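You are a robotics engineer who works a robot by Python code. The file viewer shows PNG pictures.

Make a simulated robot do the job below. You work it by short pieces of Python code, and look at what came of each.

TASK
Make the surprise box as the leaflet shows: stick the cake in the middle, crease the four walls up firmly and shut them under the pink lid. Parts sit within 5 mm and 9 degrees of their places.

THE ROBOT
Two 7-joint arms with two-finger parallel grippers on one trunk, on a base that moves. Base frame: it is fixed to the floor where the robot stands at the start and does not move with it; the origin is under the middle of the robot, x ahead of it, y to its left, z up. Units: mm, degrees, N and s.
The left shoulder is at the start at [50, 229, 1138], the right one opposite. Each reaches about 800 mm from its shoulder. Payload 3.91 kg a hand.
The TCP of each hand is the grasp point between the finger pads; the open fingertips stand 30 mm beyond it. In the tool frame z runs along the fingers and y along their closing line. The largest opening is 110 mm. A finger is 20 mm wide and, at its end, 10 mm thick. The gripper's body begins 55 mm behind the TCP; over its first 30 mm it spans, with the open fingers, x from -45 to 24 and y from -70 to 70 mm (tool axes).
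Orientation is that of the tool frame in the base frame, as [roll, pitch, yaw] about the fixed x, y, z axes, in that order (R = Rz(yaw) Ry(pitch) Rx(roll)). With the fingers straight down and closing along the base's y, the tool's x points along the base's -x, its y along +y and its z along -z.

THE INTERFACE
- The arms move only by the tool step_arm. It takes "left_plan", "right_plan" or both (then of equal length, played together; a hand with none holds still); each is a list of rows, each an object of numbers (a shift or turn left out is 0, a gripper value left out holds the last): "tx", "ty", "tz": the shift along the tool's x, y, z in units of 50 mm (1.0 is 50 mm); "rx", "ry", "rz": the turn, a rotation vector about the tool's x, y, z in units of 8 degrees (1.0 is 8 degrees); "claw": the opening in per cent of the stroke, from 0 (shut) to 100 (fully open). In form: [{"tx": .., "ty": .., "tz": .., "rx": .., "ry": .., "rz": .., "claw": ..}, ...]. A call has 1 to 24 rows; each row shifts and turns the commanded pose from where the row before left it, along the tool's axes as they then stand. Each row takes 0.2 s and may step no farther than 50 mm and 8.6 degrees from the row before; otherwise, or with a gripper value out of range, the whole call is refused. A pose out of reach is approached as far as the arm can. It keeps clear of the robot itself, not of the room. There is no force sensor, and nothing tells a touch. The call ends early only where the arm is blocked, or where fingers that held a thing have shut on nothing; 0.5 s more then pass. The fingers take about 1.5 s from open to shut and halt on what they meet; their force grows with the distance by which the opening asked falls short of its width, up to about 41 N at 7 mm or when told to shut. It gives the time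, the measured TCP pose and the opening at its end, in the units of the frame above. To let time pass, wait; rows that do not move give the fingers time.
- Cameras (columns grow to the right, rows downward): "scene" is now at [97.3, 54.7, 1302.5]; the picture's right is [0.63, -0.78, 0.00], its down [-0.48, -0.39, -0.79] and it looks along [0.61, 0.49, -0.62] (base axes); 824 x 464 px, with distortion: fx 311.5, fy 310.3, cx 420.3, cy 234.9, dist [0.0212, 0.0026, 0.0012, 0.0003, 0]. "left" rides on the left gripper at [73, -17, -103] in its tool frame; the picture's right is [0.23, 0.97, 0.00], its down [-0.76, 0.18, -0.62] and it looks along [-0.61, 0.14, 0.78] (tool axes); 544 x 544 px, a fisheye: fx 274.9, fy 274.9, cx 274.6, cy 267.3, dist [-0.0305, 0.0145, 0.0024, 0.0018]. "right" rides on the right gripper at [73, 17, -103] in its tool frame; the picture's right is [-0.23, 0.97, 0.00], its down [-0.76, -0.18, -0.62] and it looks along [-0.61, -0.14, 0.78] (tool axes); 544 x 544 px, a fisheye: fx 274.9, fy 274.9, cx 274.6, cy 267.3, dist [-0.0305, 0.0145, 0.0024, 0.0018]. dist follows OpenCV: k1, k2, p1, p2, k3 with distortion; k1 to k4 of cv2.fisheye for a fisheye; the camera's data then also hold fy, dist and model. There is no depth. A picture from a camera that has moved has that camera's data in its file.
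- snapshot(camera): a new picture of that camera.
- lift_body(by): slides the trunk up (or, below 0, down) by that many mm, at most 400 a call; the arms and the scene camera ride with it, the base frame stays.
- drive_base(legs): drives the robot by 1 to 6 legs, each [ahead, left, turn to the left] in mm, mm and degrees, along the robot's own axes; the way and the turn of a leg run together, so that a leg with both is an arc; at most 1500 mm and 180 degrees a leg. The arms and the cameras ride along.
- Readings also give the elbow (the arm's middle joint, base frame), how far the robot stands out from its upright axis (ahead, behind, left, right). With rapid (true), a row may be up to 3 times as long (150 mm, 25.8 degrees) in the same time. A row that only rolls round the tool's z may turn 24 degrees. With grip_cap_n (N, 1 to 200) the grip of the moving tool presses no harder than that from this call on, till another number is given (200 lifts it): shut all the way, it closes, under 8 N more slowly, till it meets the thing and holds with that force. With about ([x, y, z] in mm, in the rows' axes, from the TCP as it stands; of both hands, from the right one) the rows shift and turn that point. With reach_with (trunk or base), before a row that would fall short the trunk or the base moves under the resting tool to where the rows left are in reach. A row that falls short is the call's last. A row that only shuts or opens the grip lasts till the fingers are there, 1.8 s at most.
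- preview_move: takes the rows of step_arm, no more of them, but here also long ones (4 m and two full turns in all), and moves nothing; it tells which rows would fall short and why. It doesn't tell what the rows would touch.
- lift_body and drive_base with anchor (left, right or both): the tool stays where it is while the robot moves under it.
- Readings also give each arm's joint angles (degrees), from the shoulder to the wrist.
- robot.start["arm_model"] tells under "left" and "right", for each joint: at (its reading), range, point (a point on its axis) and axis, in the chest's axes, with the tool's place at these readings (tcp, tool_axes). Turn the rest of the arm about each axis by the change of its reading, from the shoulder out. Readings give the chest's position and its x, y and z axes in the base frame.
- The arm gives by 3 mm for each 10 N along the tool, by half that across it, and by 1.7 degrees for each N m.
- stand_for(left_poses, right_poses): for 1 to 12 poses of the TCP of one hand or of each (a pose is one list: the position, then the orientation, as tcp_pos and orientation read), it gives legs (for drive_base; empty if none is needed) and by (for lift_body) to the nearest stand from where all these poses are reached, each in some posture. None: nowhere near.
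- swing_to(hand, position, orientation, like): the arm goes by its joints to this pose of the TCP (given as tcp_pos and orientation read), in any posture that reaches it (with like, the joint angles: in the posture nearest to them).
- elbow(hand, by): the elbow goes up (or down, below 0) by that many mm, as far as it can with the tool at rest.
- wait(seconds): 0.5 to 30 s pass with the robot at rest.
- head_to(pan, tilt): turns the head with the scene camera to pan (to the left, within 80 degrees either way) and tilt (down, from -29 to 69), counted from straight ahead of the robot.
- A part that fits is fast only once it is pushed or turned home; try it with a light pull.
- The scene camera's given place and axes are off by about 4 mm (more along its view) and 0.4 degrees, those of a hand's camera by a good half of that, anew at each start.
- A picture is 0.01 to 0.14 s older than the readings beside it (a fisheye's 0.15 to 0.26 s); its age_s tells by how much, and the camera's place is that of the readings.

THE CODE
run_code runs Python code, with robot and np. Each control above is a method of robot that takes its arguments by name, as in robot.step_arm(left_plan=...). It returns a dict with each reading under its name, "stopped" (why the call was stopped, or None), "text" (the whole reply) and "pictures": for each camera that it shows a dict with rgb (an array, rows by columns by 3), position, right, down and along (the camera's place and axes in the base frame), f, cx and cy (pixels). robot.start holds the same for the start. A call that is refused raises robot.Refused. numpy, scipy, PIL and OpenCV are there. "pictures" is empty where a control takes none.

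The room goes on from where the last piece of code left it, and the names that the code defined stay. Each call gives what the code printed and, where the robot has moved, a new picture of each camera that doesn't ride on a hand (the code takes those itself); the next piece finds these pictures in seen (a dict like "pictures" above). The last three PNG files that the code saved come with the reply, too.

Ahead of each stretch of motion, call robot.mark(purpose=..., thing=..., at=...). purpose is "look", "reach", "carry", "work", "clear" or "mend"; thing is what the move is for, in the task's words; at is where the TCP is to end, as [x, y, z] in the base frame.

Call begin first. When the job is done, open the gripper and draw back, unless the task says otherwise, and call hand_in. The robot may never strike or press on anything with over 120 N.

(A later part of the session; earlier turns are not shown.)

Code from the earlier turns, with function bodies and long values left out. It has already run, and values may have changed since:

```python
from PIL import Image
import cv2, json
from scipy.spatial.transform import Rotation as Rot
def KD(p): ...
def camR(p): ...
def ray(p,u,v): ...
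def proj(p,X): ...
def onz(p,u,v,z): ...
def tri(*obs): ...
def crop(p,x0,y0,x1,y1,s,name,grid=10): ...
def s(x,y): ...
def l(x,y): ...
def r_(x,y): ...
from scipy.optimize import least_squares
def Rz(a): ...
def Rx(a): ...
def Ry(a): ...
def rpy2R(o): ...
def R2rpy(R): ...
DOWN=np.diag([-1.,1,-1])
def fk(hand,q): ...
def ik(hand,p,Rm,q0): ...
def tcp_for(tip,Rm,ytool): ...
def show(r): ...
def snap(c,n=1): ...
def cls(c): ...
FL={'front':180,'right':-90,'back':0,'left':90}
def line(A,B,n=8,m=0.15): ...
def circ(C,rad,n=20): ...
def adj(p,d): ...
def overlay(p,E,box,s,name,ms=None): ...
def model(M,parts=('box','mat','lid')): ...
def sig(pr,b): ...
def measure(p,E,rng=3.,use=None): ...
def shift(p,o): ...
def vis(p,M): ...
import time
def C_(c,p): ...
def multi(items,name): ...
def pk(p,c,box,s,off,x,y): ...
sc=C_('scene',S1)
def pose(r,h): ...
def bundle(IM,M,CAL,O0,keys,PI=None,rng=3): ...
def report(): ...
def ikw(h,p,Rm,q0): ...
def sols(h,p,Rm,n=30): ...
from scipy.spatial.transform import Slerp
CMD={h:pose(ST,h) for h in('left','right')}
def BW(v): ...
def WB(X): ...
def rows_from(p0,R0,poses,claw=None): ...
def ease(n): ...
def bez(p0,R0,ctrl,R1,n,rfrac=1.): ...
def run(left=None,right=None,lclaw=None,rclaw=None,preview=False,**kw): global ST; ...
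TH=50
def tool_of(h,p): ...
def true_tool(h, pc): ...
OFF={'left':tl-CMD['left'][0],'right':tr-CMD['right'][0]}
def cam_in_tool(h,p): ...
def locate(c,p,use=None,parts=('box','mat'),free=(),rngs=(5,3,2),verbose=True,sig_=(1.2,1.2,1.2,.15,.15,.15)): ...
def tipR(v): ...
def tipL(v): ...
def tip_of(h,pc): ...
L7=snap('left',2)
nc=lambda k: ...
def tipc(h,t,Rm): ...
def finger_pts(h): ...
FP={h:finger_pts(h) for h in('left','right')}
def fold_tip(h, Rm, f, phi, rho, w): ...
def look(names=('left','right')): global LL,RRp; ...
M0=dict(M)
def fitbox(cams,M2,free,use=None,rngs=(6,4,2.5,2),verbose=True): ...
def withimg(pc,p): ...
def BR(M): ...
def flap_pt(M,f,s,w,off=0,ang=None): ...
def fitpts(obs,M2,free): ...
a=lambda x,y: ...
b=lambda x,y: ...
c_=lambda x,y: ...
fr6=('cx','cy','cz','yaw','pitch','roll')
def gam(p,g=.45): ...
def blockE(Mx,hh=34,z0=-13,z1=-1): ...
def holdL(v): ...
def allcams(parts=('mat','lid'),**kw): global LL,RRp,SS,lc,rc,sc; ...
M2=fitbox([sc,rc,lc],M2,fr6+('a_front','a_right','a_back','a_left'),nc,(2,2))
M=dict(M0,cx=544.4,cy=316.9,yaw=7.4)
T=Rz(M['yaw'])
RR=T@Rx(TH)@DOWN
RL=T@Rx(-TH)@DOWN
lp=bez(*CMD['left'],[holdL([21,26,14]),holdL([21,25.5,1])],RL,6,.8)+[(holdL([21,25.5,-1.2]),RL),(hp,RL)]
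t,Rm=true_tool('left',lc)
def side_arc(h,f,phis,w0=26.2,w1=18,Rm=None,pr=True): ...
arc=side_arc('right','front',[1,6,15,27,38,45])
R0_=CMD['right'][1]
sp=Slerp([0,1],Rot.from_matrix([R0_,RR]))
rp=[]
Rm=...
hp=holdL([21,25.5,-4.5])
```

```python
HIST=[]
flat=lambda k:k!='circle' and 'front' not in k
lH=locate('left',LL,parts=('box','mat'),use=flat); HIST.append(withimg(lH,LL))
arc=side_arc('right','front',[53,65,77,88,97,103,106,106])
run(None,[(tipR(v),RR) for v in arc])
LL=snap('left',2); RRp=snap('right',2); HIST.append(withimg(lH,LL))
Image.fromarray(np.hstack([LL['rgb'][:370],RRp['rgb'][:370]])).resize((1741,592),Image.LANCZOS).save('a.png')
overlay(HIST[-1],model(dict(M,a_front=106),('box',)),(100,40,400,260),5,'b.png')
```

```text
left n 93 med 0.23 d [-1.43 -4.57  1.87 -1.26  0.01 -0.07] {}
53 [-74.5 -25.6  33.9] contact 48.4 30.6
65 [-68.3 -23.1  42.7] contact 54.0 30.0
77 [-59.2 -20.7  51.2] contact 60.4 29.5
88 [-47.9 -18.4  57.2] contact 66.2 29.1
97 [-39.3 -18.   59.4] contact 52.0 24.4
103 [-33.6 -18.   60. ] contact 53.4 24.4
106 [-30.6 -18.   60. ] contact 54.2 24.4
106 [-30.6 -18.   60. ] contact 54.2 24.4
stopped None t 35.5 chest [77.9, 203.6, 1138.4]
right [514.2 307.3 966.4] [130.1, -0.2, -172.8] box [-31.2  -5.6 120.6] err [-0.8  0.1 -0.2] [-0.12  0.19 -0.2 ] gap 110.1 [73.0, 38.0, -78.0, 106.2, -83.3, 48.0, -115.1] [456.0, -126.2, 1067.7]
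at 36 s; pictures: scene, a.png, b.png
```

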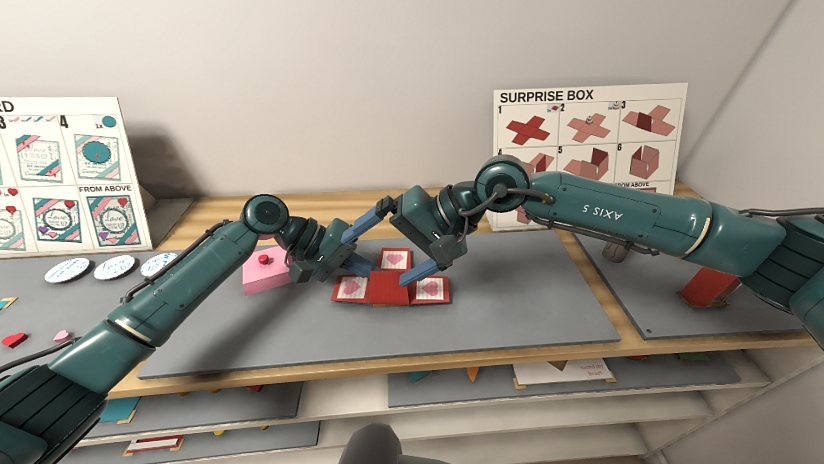

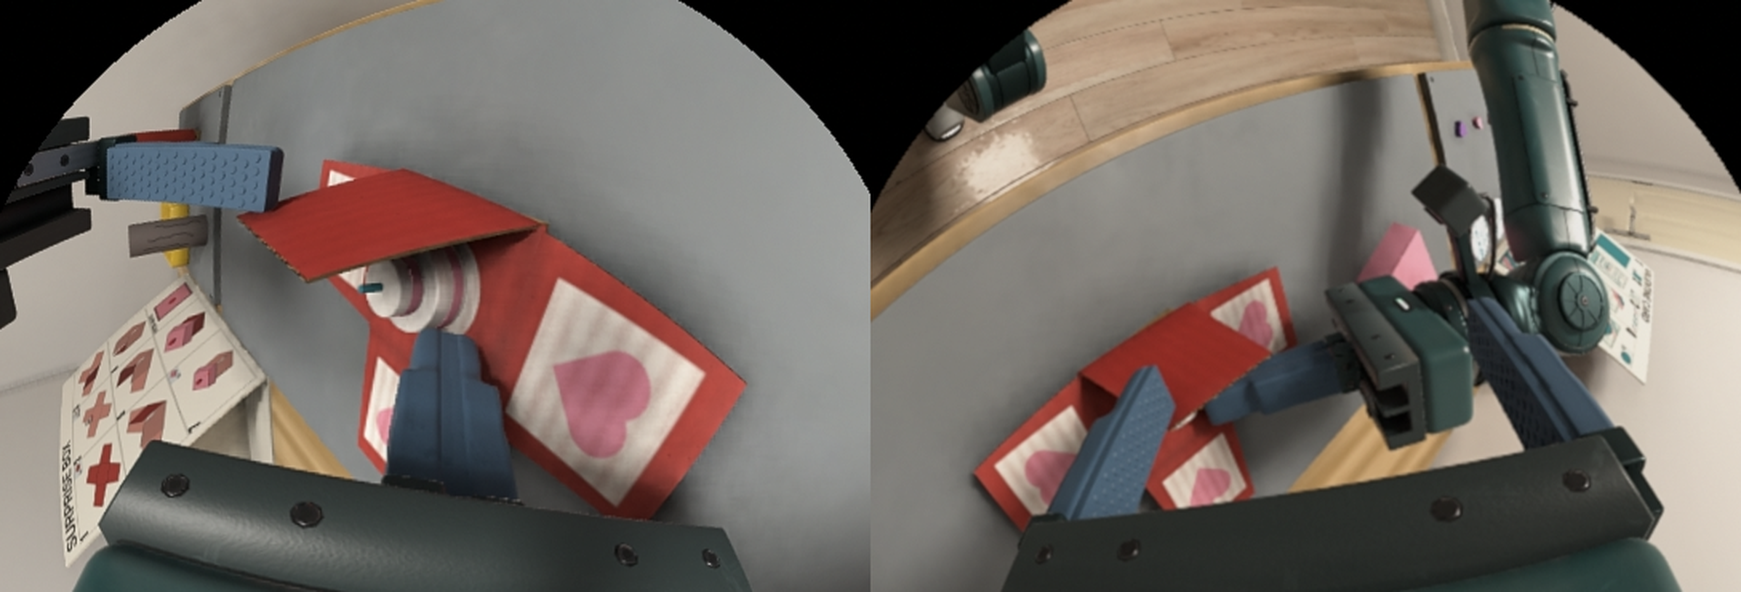

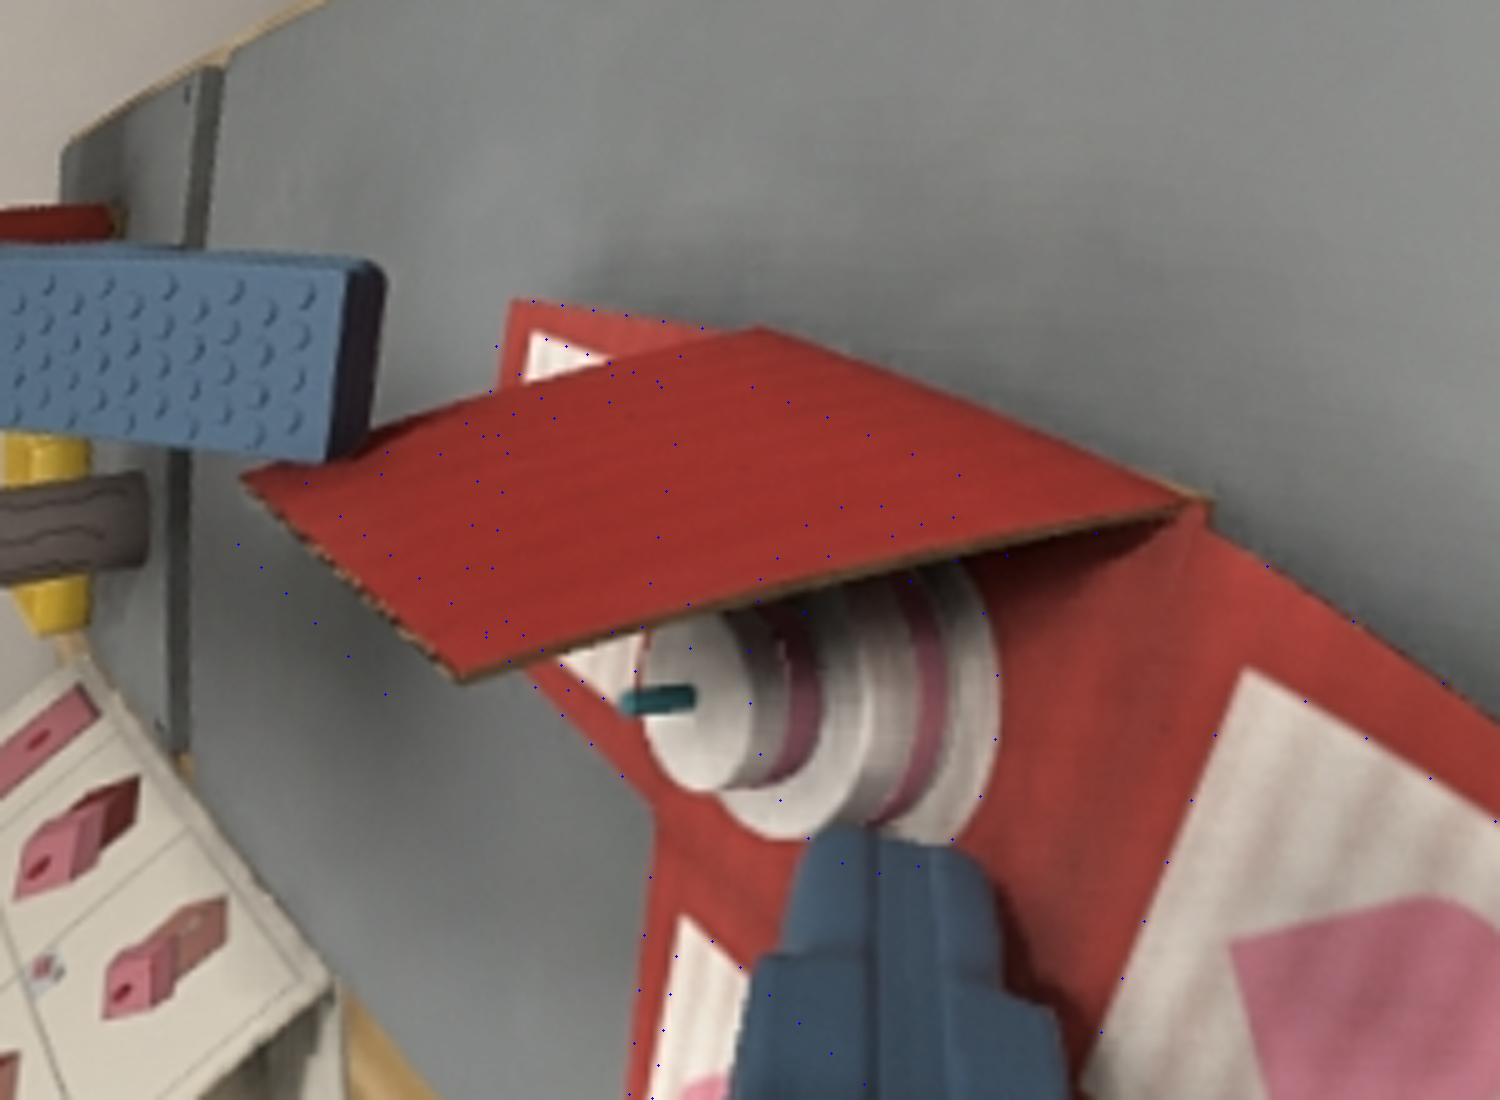

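```python
SS=snap('scene',2); sc=locate('scene',SS,parts=('mat','lid')); rc=locate('right',RRp,parts=('mat','lid'))
M2=fitbox([sc],M,('cx','cy','yaw'),flat,(3,2)); M3=fitbox([rc],M,('cx','cy','yaw'),flat,(3,2))
M.update(cx=M2['cx'],cy=M2['cy'],yaw=M2['yaw'])
lH=locate('left',dict(LL,rgb=HIST[0]['rgb']),parts=('box',),use=flat)
q=lambda x,y:np.array([100+x/5-.5,40+y/5-.5])
ob=[('L',-1,'tw',q(456,673)),('L',1,'tw',q(241,475)),(0,1,'h',q(760,326)),(0,-1,'h',q(1195,500))]
def wp(x,s_,sg,w):
    a_=np.radians(x[2]); s_=x[3] if s_ else 0
    return BW(Rz(180)@np.array([x[0]+s_*np.cos(a_),sg*(M['tw'] if w=='tw' else x[4]),x[1]+s_*np.sin(a_)]))
s=least_squares(lambda x:np.r_[np.concatenate([proj(lH,wp(x,*o[:3]))[0]-o[3] for o in ob]),(x[3]-68.5)/1.,(x[4]-33.5)/1],[36,0,102,69,34]); print(s.x.round(1),s.fun.round(1))
p_,_=CMD['right']; e_=tipR([-62,-20,52])
robot.mark(purpose='clear',thing='front wall',at=e_.tolist())
run(None,bez(p_,RR,[tipR([-48,-18,60]),e_],RR,4))
LL=snap('left',2); RRp=snap('right',2); HIST.append(withimg(lH,LL))
crop(LL,100,0,400,220,5,'b.png')
```

```text
scene n 59 med 0.06 d [-0.39 -0.81 -0.27 -0.    0.02 -0.01] {}
right n 42 med 0.05 d [-0.49  0.42  1.74  0.    0.03  0.04] {}
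[96] [np.float64(0.14)] {'cx': 544.6, 'cy': 317.2, 'yaw': 6.6}
[59] [np.float64(0.15)] {'cx': 545.2, 'cy': 316.3, 'yaw': 6.3}
left n 88 med 0.14 d [-1.08 -2.97  2.08 -0.75 -0.24  0.42] {}
[ 36.2  -1.5 103.3  68.2  34.4] [ 0.8  0.1 -1.3 -0.1  0.4  0.2 -0.2 -0.2 -0.3  0.9]
stopped None t 36.8 chest [77.9, 203.7, 1138.4]
right [482.5 302.7 958.5] [130.1, -0.2, -172.8] box [-63.3  -7.2 112.7] err [-1.4  0.5 -0.1] [-0.12  0.19 -0.2 ] gap 110.1 [71.9, 40.2, -79.6, 113.3, -88.8, 45.7, -108.7] [450.2, -136.3, 1065.0]
at 37 s; pictures: scene, b.png
```

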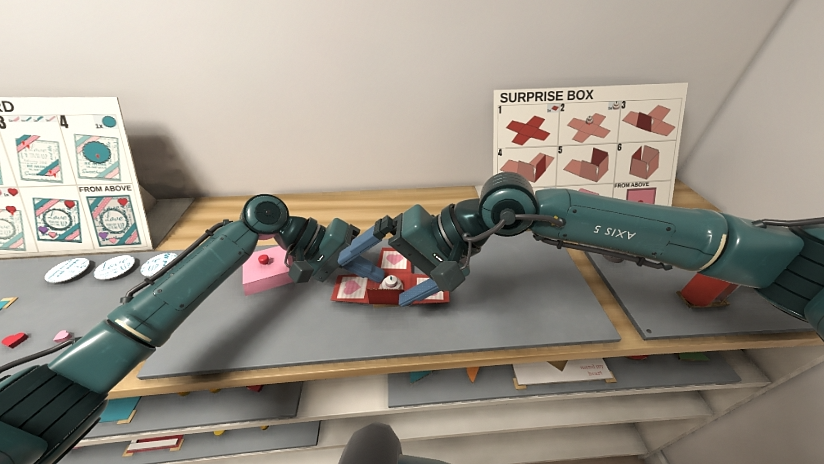

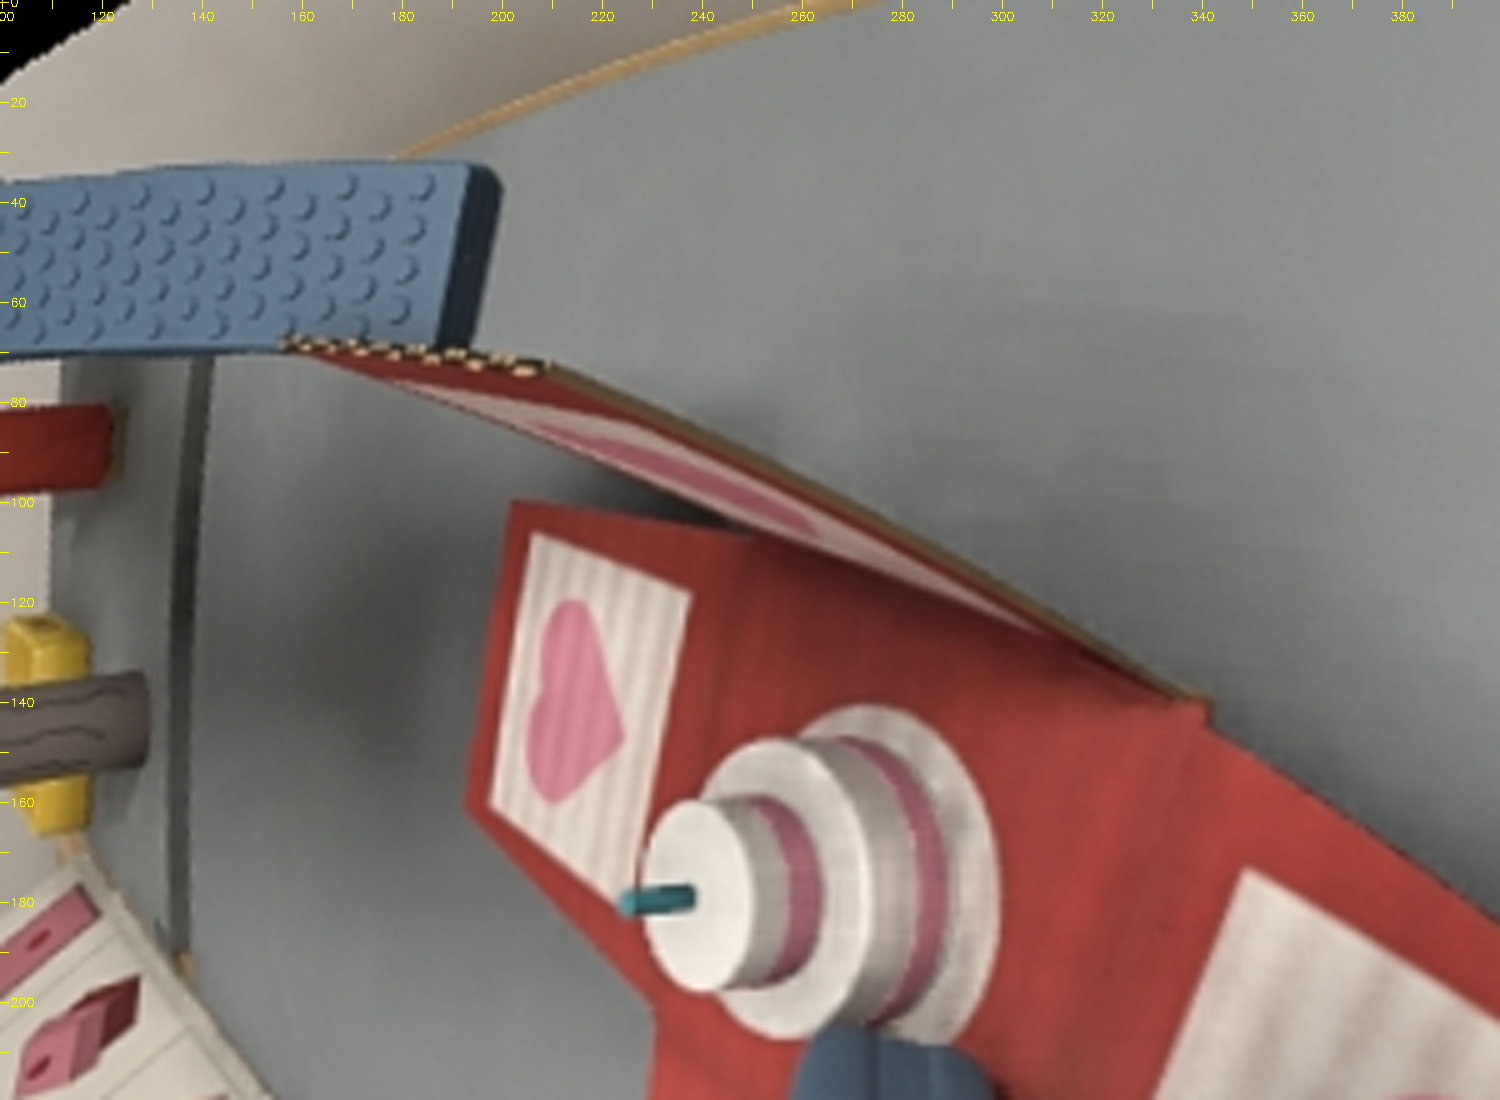

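```python
HR,HZ,LW=35.6,-0.7,68.0   # hinge radius, height, wall length
def wall_pt(f,a_,s_,w,off=0.7):
    a_=np.radians(a_); return BW(Rz(FL[f])@np.array([HR+s_*np.cos(a_)+off*np.sin(a_),w,HZ+s_*np.sin(a_)-off*np.cos(a_)]))
def wall_ang(p,f,obs,a0=90):
    s=least_squares(lambda x:np.concatenate([proj(p,wall_pt(f,x[0],LW,sg*M['tw'],off))[0]-uv for sg,off,uv in obs]),[a0]); print(f,'angle',s.x.round(1),s.fun.round(1)); return s.x[0]
q0_=lambda x,y:np.array([100+x/5-.5,y/5-.5])
wall_ang(lH,'front',[(-1,.7,q(456,673)),(1,.7,q(241,475))])
a_now=wall_ang(lH,'front',[(-1,.7,q0_(550,362)),(1,.7,q0_(284,337))])
def fold_tip(h,Rm,f,phi,rho,w):
    Q=Rz(FL[f]); a=np.radians(phi); e=np.array([np.cos(a),0,np.sin(a)]); n=np.array([-np.sin(a),0,np.cos(a)])
    P_=FP[h]@(Q.T@Rz(-M['yaw'])@Rm).T+rho*e+[0,w,0]; s_=P_@e
    ok=(s_>0)&(s_<LW)&(abs(P_[:,1])<M['h']+(M['tw']-M['h'])*s_/LW)
    d=(P_[ok]@n); j=d.argmax()
    return Q@(np.array([HR,w,HZ])+rho*e-(d[j]+.7)*n), s_[ok][j], P_[ok][j,1]
for ph in (70,72,74,76,103): print(ph,fold_tip('right',RR,'front',ph,58,20 if ph<90 else 18))
rc=locate('right',RRp,parts=('box','mat'),use=flat); tip_of('right',rc)
crop(RRp,120,180,300,320,8,'a.png')
```

```text
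front angle [103.4] [-1.1  0.5 -2.7  0.1]
front angle [73.5] [-1.6 -1.1 -2.3 -0.5]
70 (array([-67.56579558, -20.        ,  49.3877127 ]), np.float64(61.93650320186094), np.float64(29.249606147876435))
72 (array([-65.66055666, -20.        ,  50.51754207]), np.float64(62.36012388942426), np.float64(29.249606147876435))
74 (array([-63.70144335, -20.        ,  51.57940807]), np.float64(62.77843243765392), np.float64(29.249606147876435))
76 (array([-61.69095301, -20.        ,  52.5703853 ]), np.float64(63.19091920201939), np.float64(29.249606147876435))
103 (array([-34.48861098, -18.        ,  58.56905388]), np.float64(52.80452014001373), np.float64(24.293701653946556))
right n 54 med 0.1 d [ 2.26 -0.39 -0.78  0.14  0.02 -0.05] {}
right tip [-62.7 -19.9  53.3] corners z [np.float64(53.3), np.float64(53.3)] off [-0.8  0.2  2. ]
at 37 s; pictures: a.png
```

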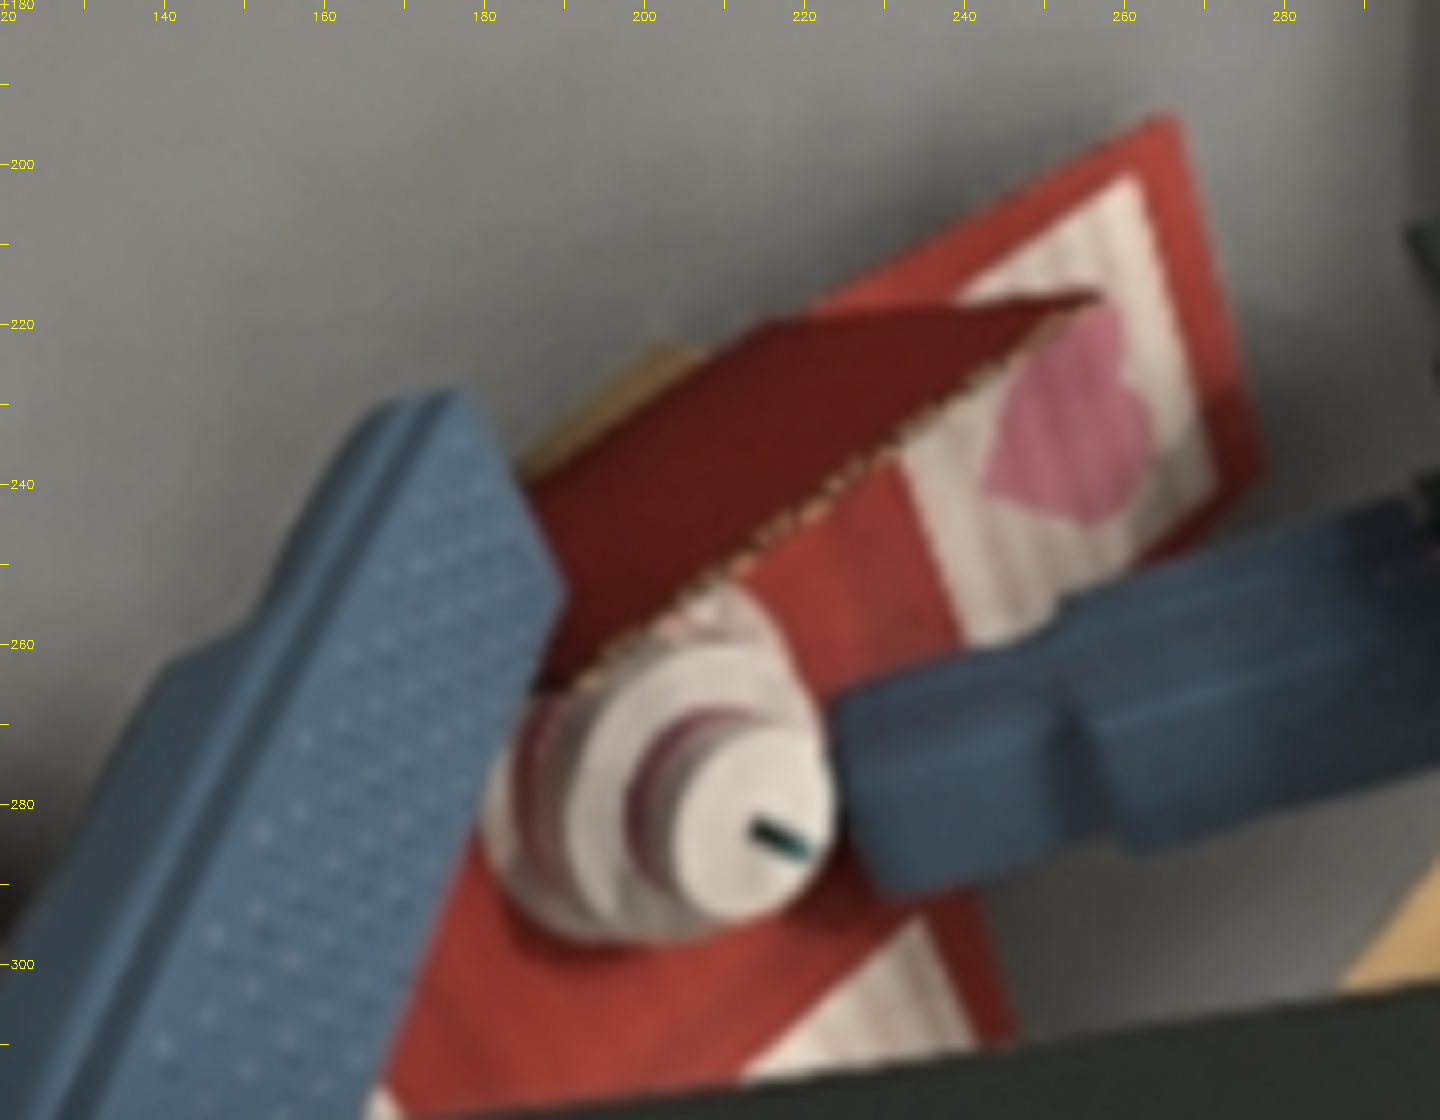

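```python
T=Rz(M['yaw']); RR=T@Rx(TH)@DOWN
OFF['right']=np.array([-0.8,0.2,1.0])
def wall_fit(p,f,a0,rng=(8,4,2)):
    pass
arc=[fold_tip('right',RR,'front',ph,58,w)[0] for ph,w in((82,19),(94,18),(106,18),(116,18),(123,18),(126,18),(126,18))]
print(np.round(arc,1))
robot.mark(purpose='work',thing='front wall',at=tipR(arc[-1]).tolist())
run(None,[(tipR(v),RR) for v in arc])
La=snap('left',2); Ra=snap('right',1); crop(La,100,60,400,280,5,'a.png')
arc=[fold_tip('right',RR,'front',ph,58,w)[0] for ph,w in((118,18),(103,18),(86,19),(73,20),(68,20))]
robot.mark(purpose='clear',thing='front wall',at=tipR(arc[-1]).tolist())
run(None,[(tipR(v),RR) for v in arc])
LL=snap('left',2); RRp=snap('right',2); crop(LL,100,0,400,220,5,'b.png'); multi([(Ra,(100,140,440,330),2),(RRp,(120,180,300,320),5)],'c.png')
```

```text
[[-55.3 -19.   55.1]
 [-42.7 -18.   57.9]
 [-31.6 -18.   58.5]
 [-21.9 -18.   57.1]
 [-15.1 -18.   55.2]
 [-12.3 -18.   54. ]
 [-12.3 -18.   54. ]]
stopped None t 38.2 chest [77.9, 203.6, 1138.4]
right [532.5 310.8 960.7] [130.0, -0.2, -173.2] box [-12.7  -4.9 114.9] err [-1.3  0.9  0.4] [-0.02  0.2   0.17] gap 110.1 [72.0, 36.2, -77.1, 101.4, -82.1, 48.9, -118.5] [457.1, -118.7, 1061.6]
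stopped None t 39.6 chest [77.1, 203.0, 1138.0]
right [477.5 303.2 954.7] [130.0, 0.0, -173.3] box [-68.2  -6.1 108.9] err [0.1 1.8 0.2] [ 0.   -0.    0.07] gap 110.1 [72.4, 40.4, -81.1, 114.2, -90.3, 44.3, -106.9] [452.5, -136.3, 1063.9]
at 40 s; pictures: scene, a.png, b.png, c.png
```

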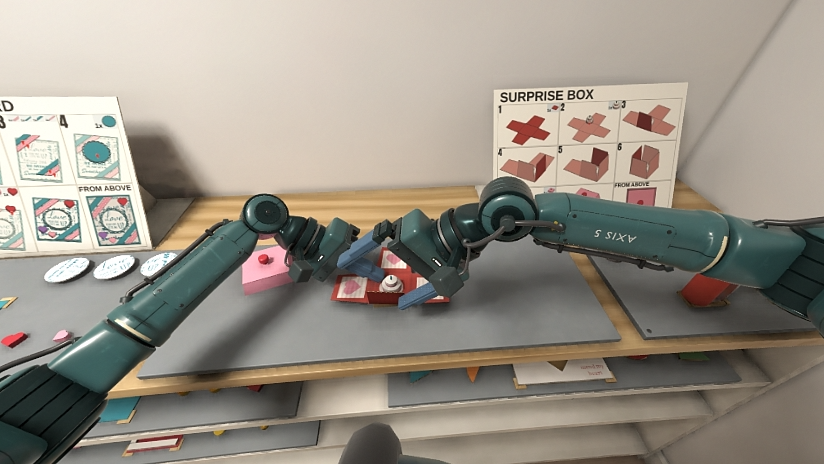

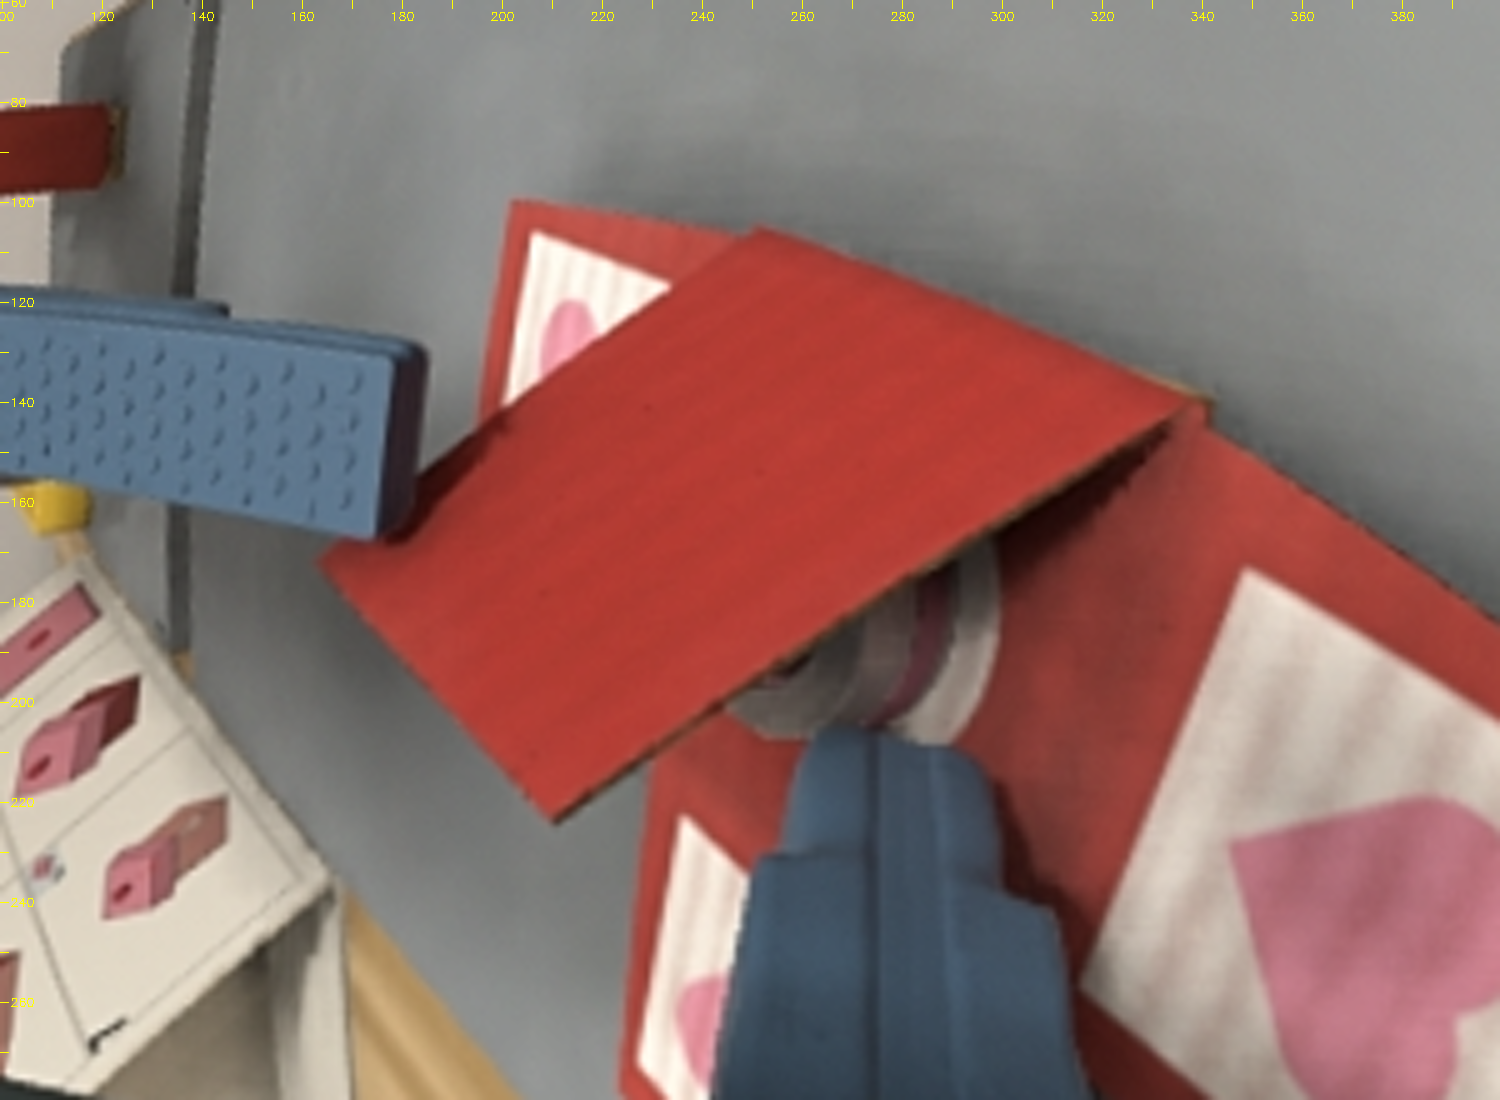

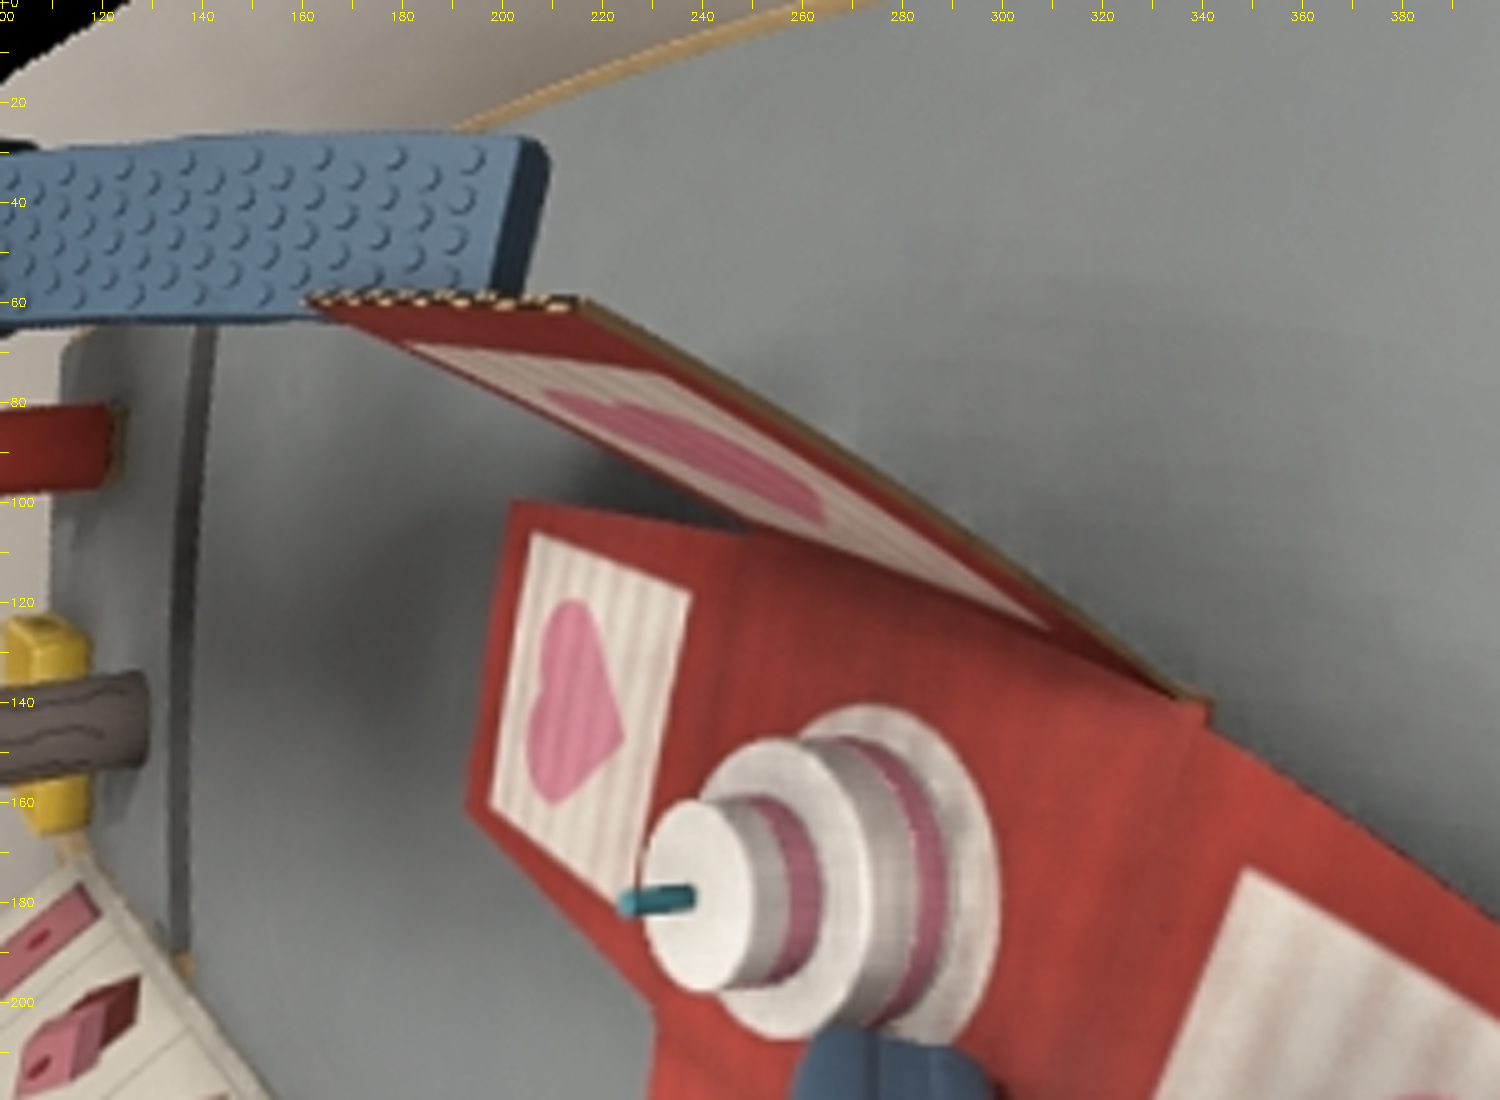

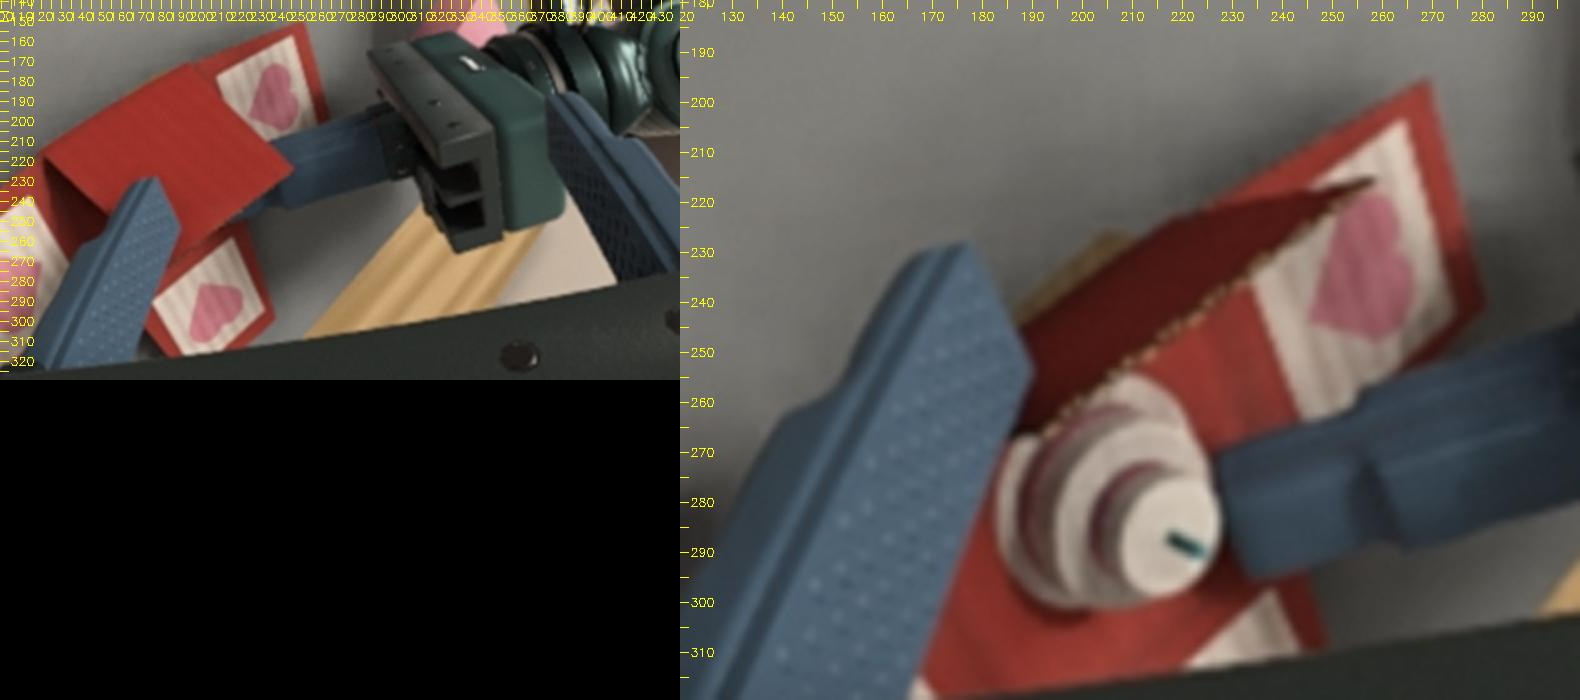

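```python
q6=lambda x,y:np.array([100+x/5-.5,60+y/5-.5])
wall_ang(lH,'front',[(-1,.7,q6(552,821)),(1,.7,q6(316,562))],120)
wall_ang(lH,'front',[(-1,.7,q0_(584,297)),(1,.7,q0_(304,292))])
arc=[fold_tip('right',RR,'front',ph,rho,20)[0] for ph,rho in((62,57),(52,56),(43,55),(38,55))]
robot.mark(purpose='clear',thing='front wall',at=tipR(arc[-1]).tolist())
run(None,[(tipR(v),RR) for v in arc])
LL=snap('left',2); RRp=snap('right',2); crop(LL,100,0,400,220,5,'b.png'); multi([(RRp,(120,160,320,320),5)],'c.png')
```

```text
front angle [124.7] [-1.4  1.5 -1.9  0.8]
front angle [69.5] [-1.2 -1.2 -2.  -0.3]
stopped None t 40.7 chest [77.1, 203.0, 1138.0]
right [459.7 300.3 928.9] [130.0, -0.1, -173.3] box [-86.3  -6.9  83.1] err [0.2 1.  0.2] [-0.01  0.1   0.07] gap 110.1 [69.3, 41.2, -83.2, 116.9, -96.0, 41.6, -104.3] [444.9, -140.8, 1051.8]
at 41 s; pictures: scene, b.png, c.png
```

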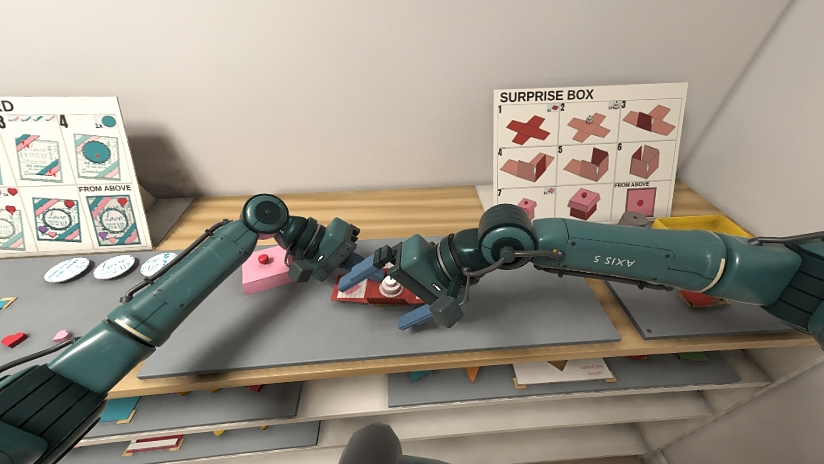

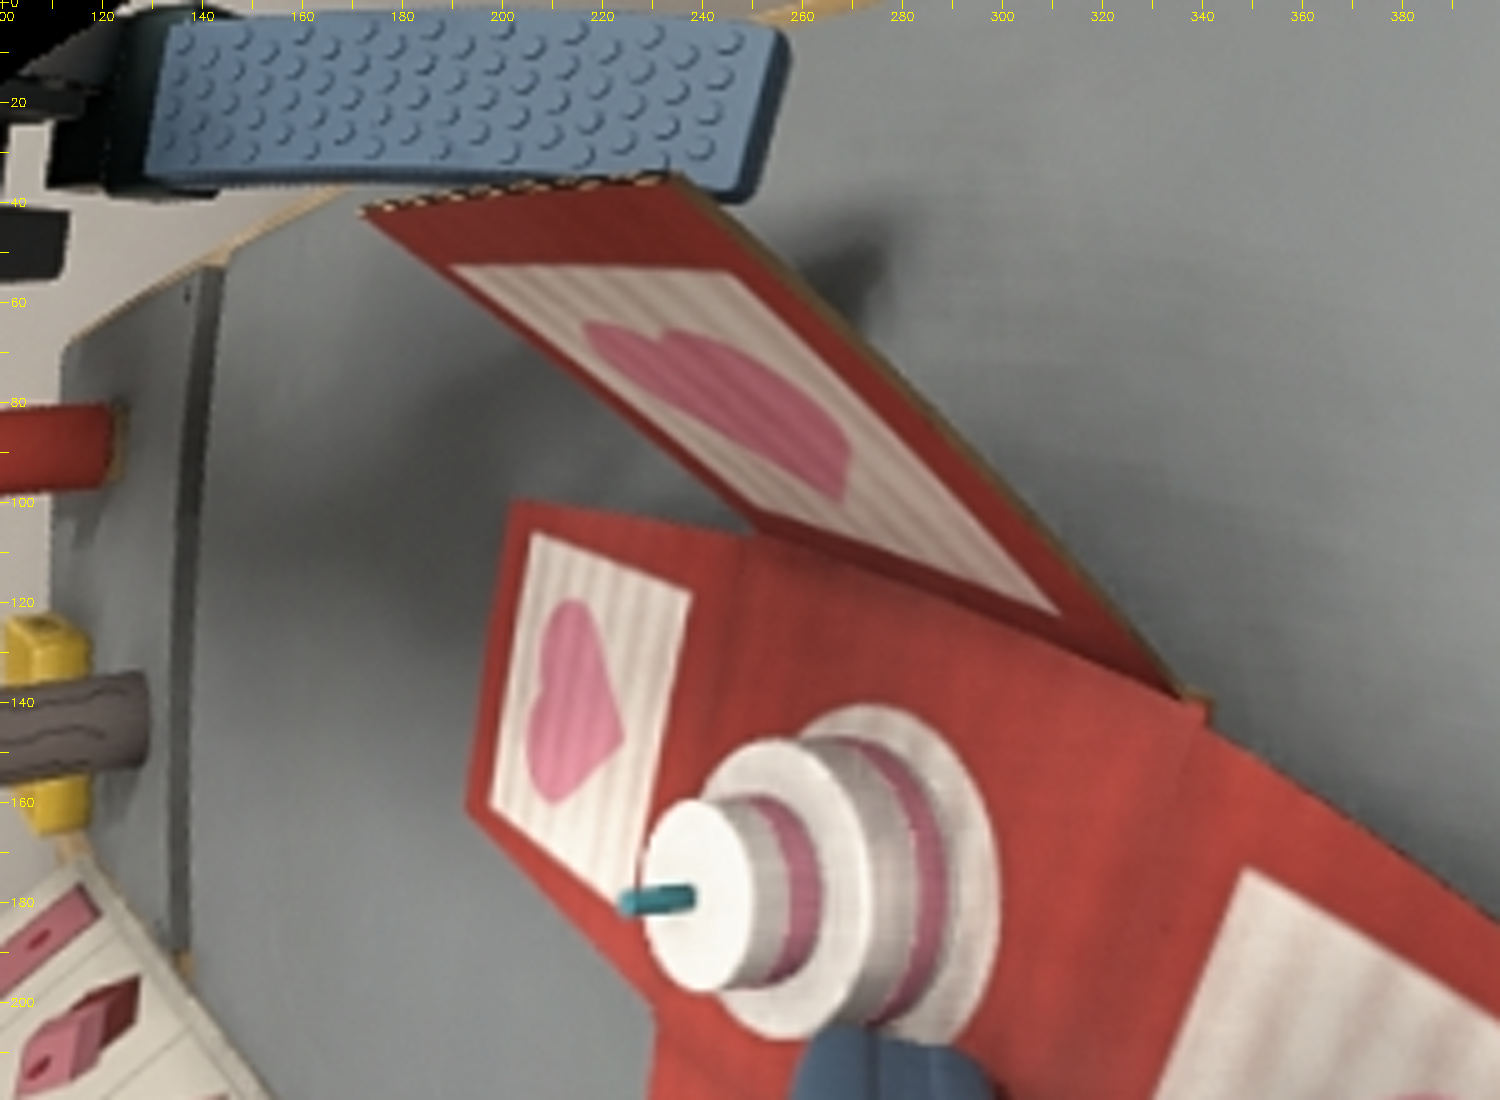

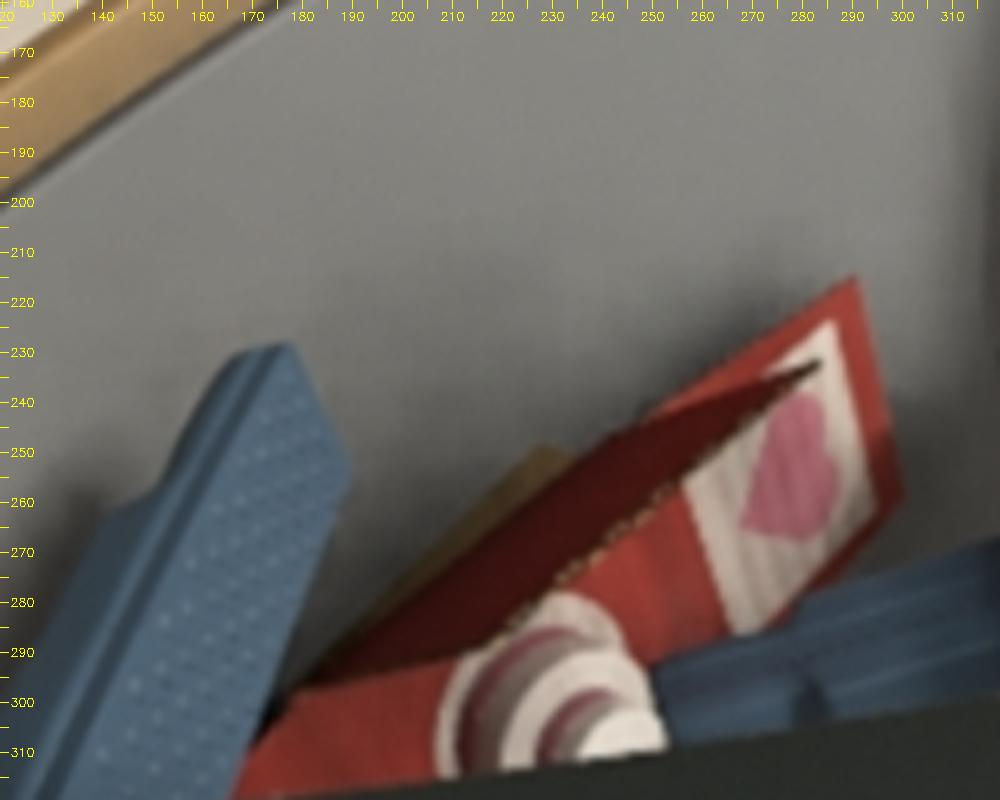

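```python
wall_ang(lH,'front',[(-1,.7,q0_(676,170)),(1,.7,q0_(357,208))],60)
time.sleep(2)
Lb=snap('left',2); d=np.abs(Lb['rgb'].astype(int)-LL['rgb']).sum(2); print((d>60).sum())
crop(Lb,100,0,400,220,5,'b.png')
im=np.rot90(L7['rgb'][115:265,50:205],2); Image.fromarray(cv2.resize(im,None,fx=8,fy=8,interpolation=cv2.INTER_CUBIC)).save('a.png')
```

```text
front angle [61.] [-1.  -0.9 -1.  -0.9]
0
at 41 s; pictures: b.png, a.png
```

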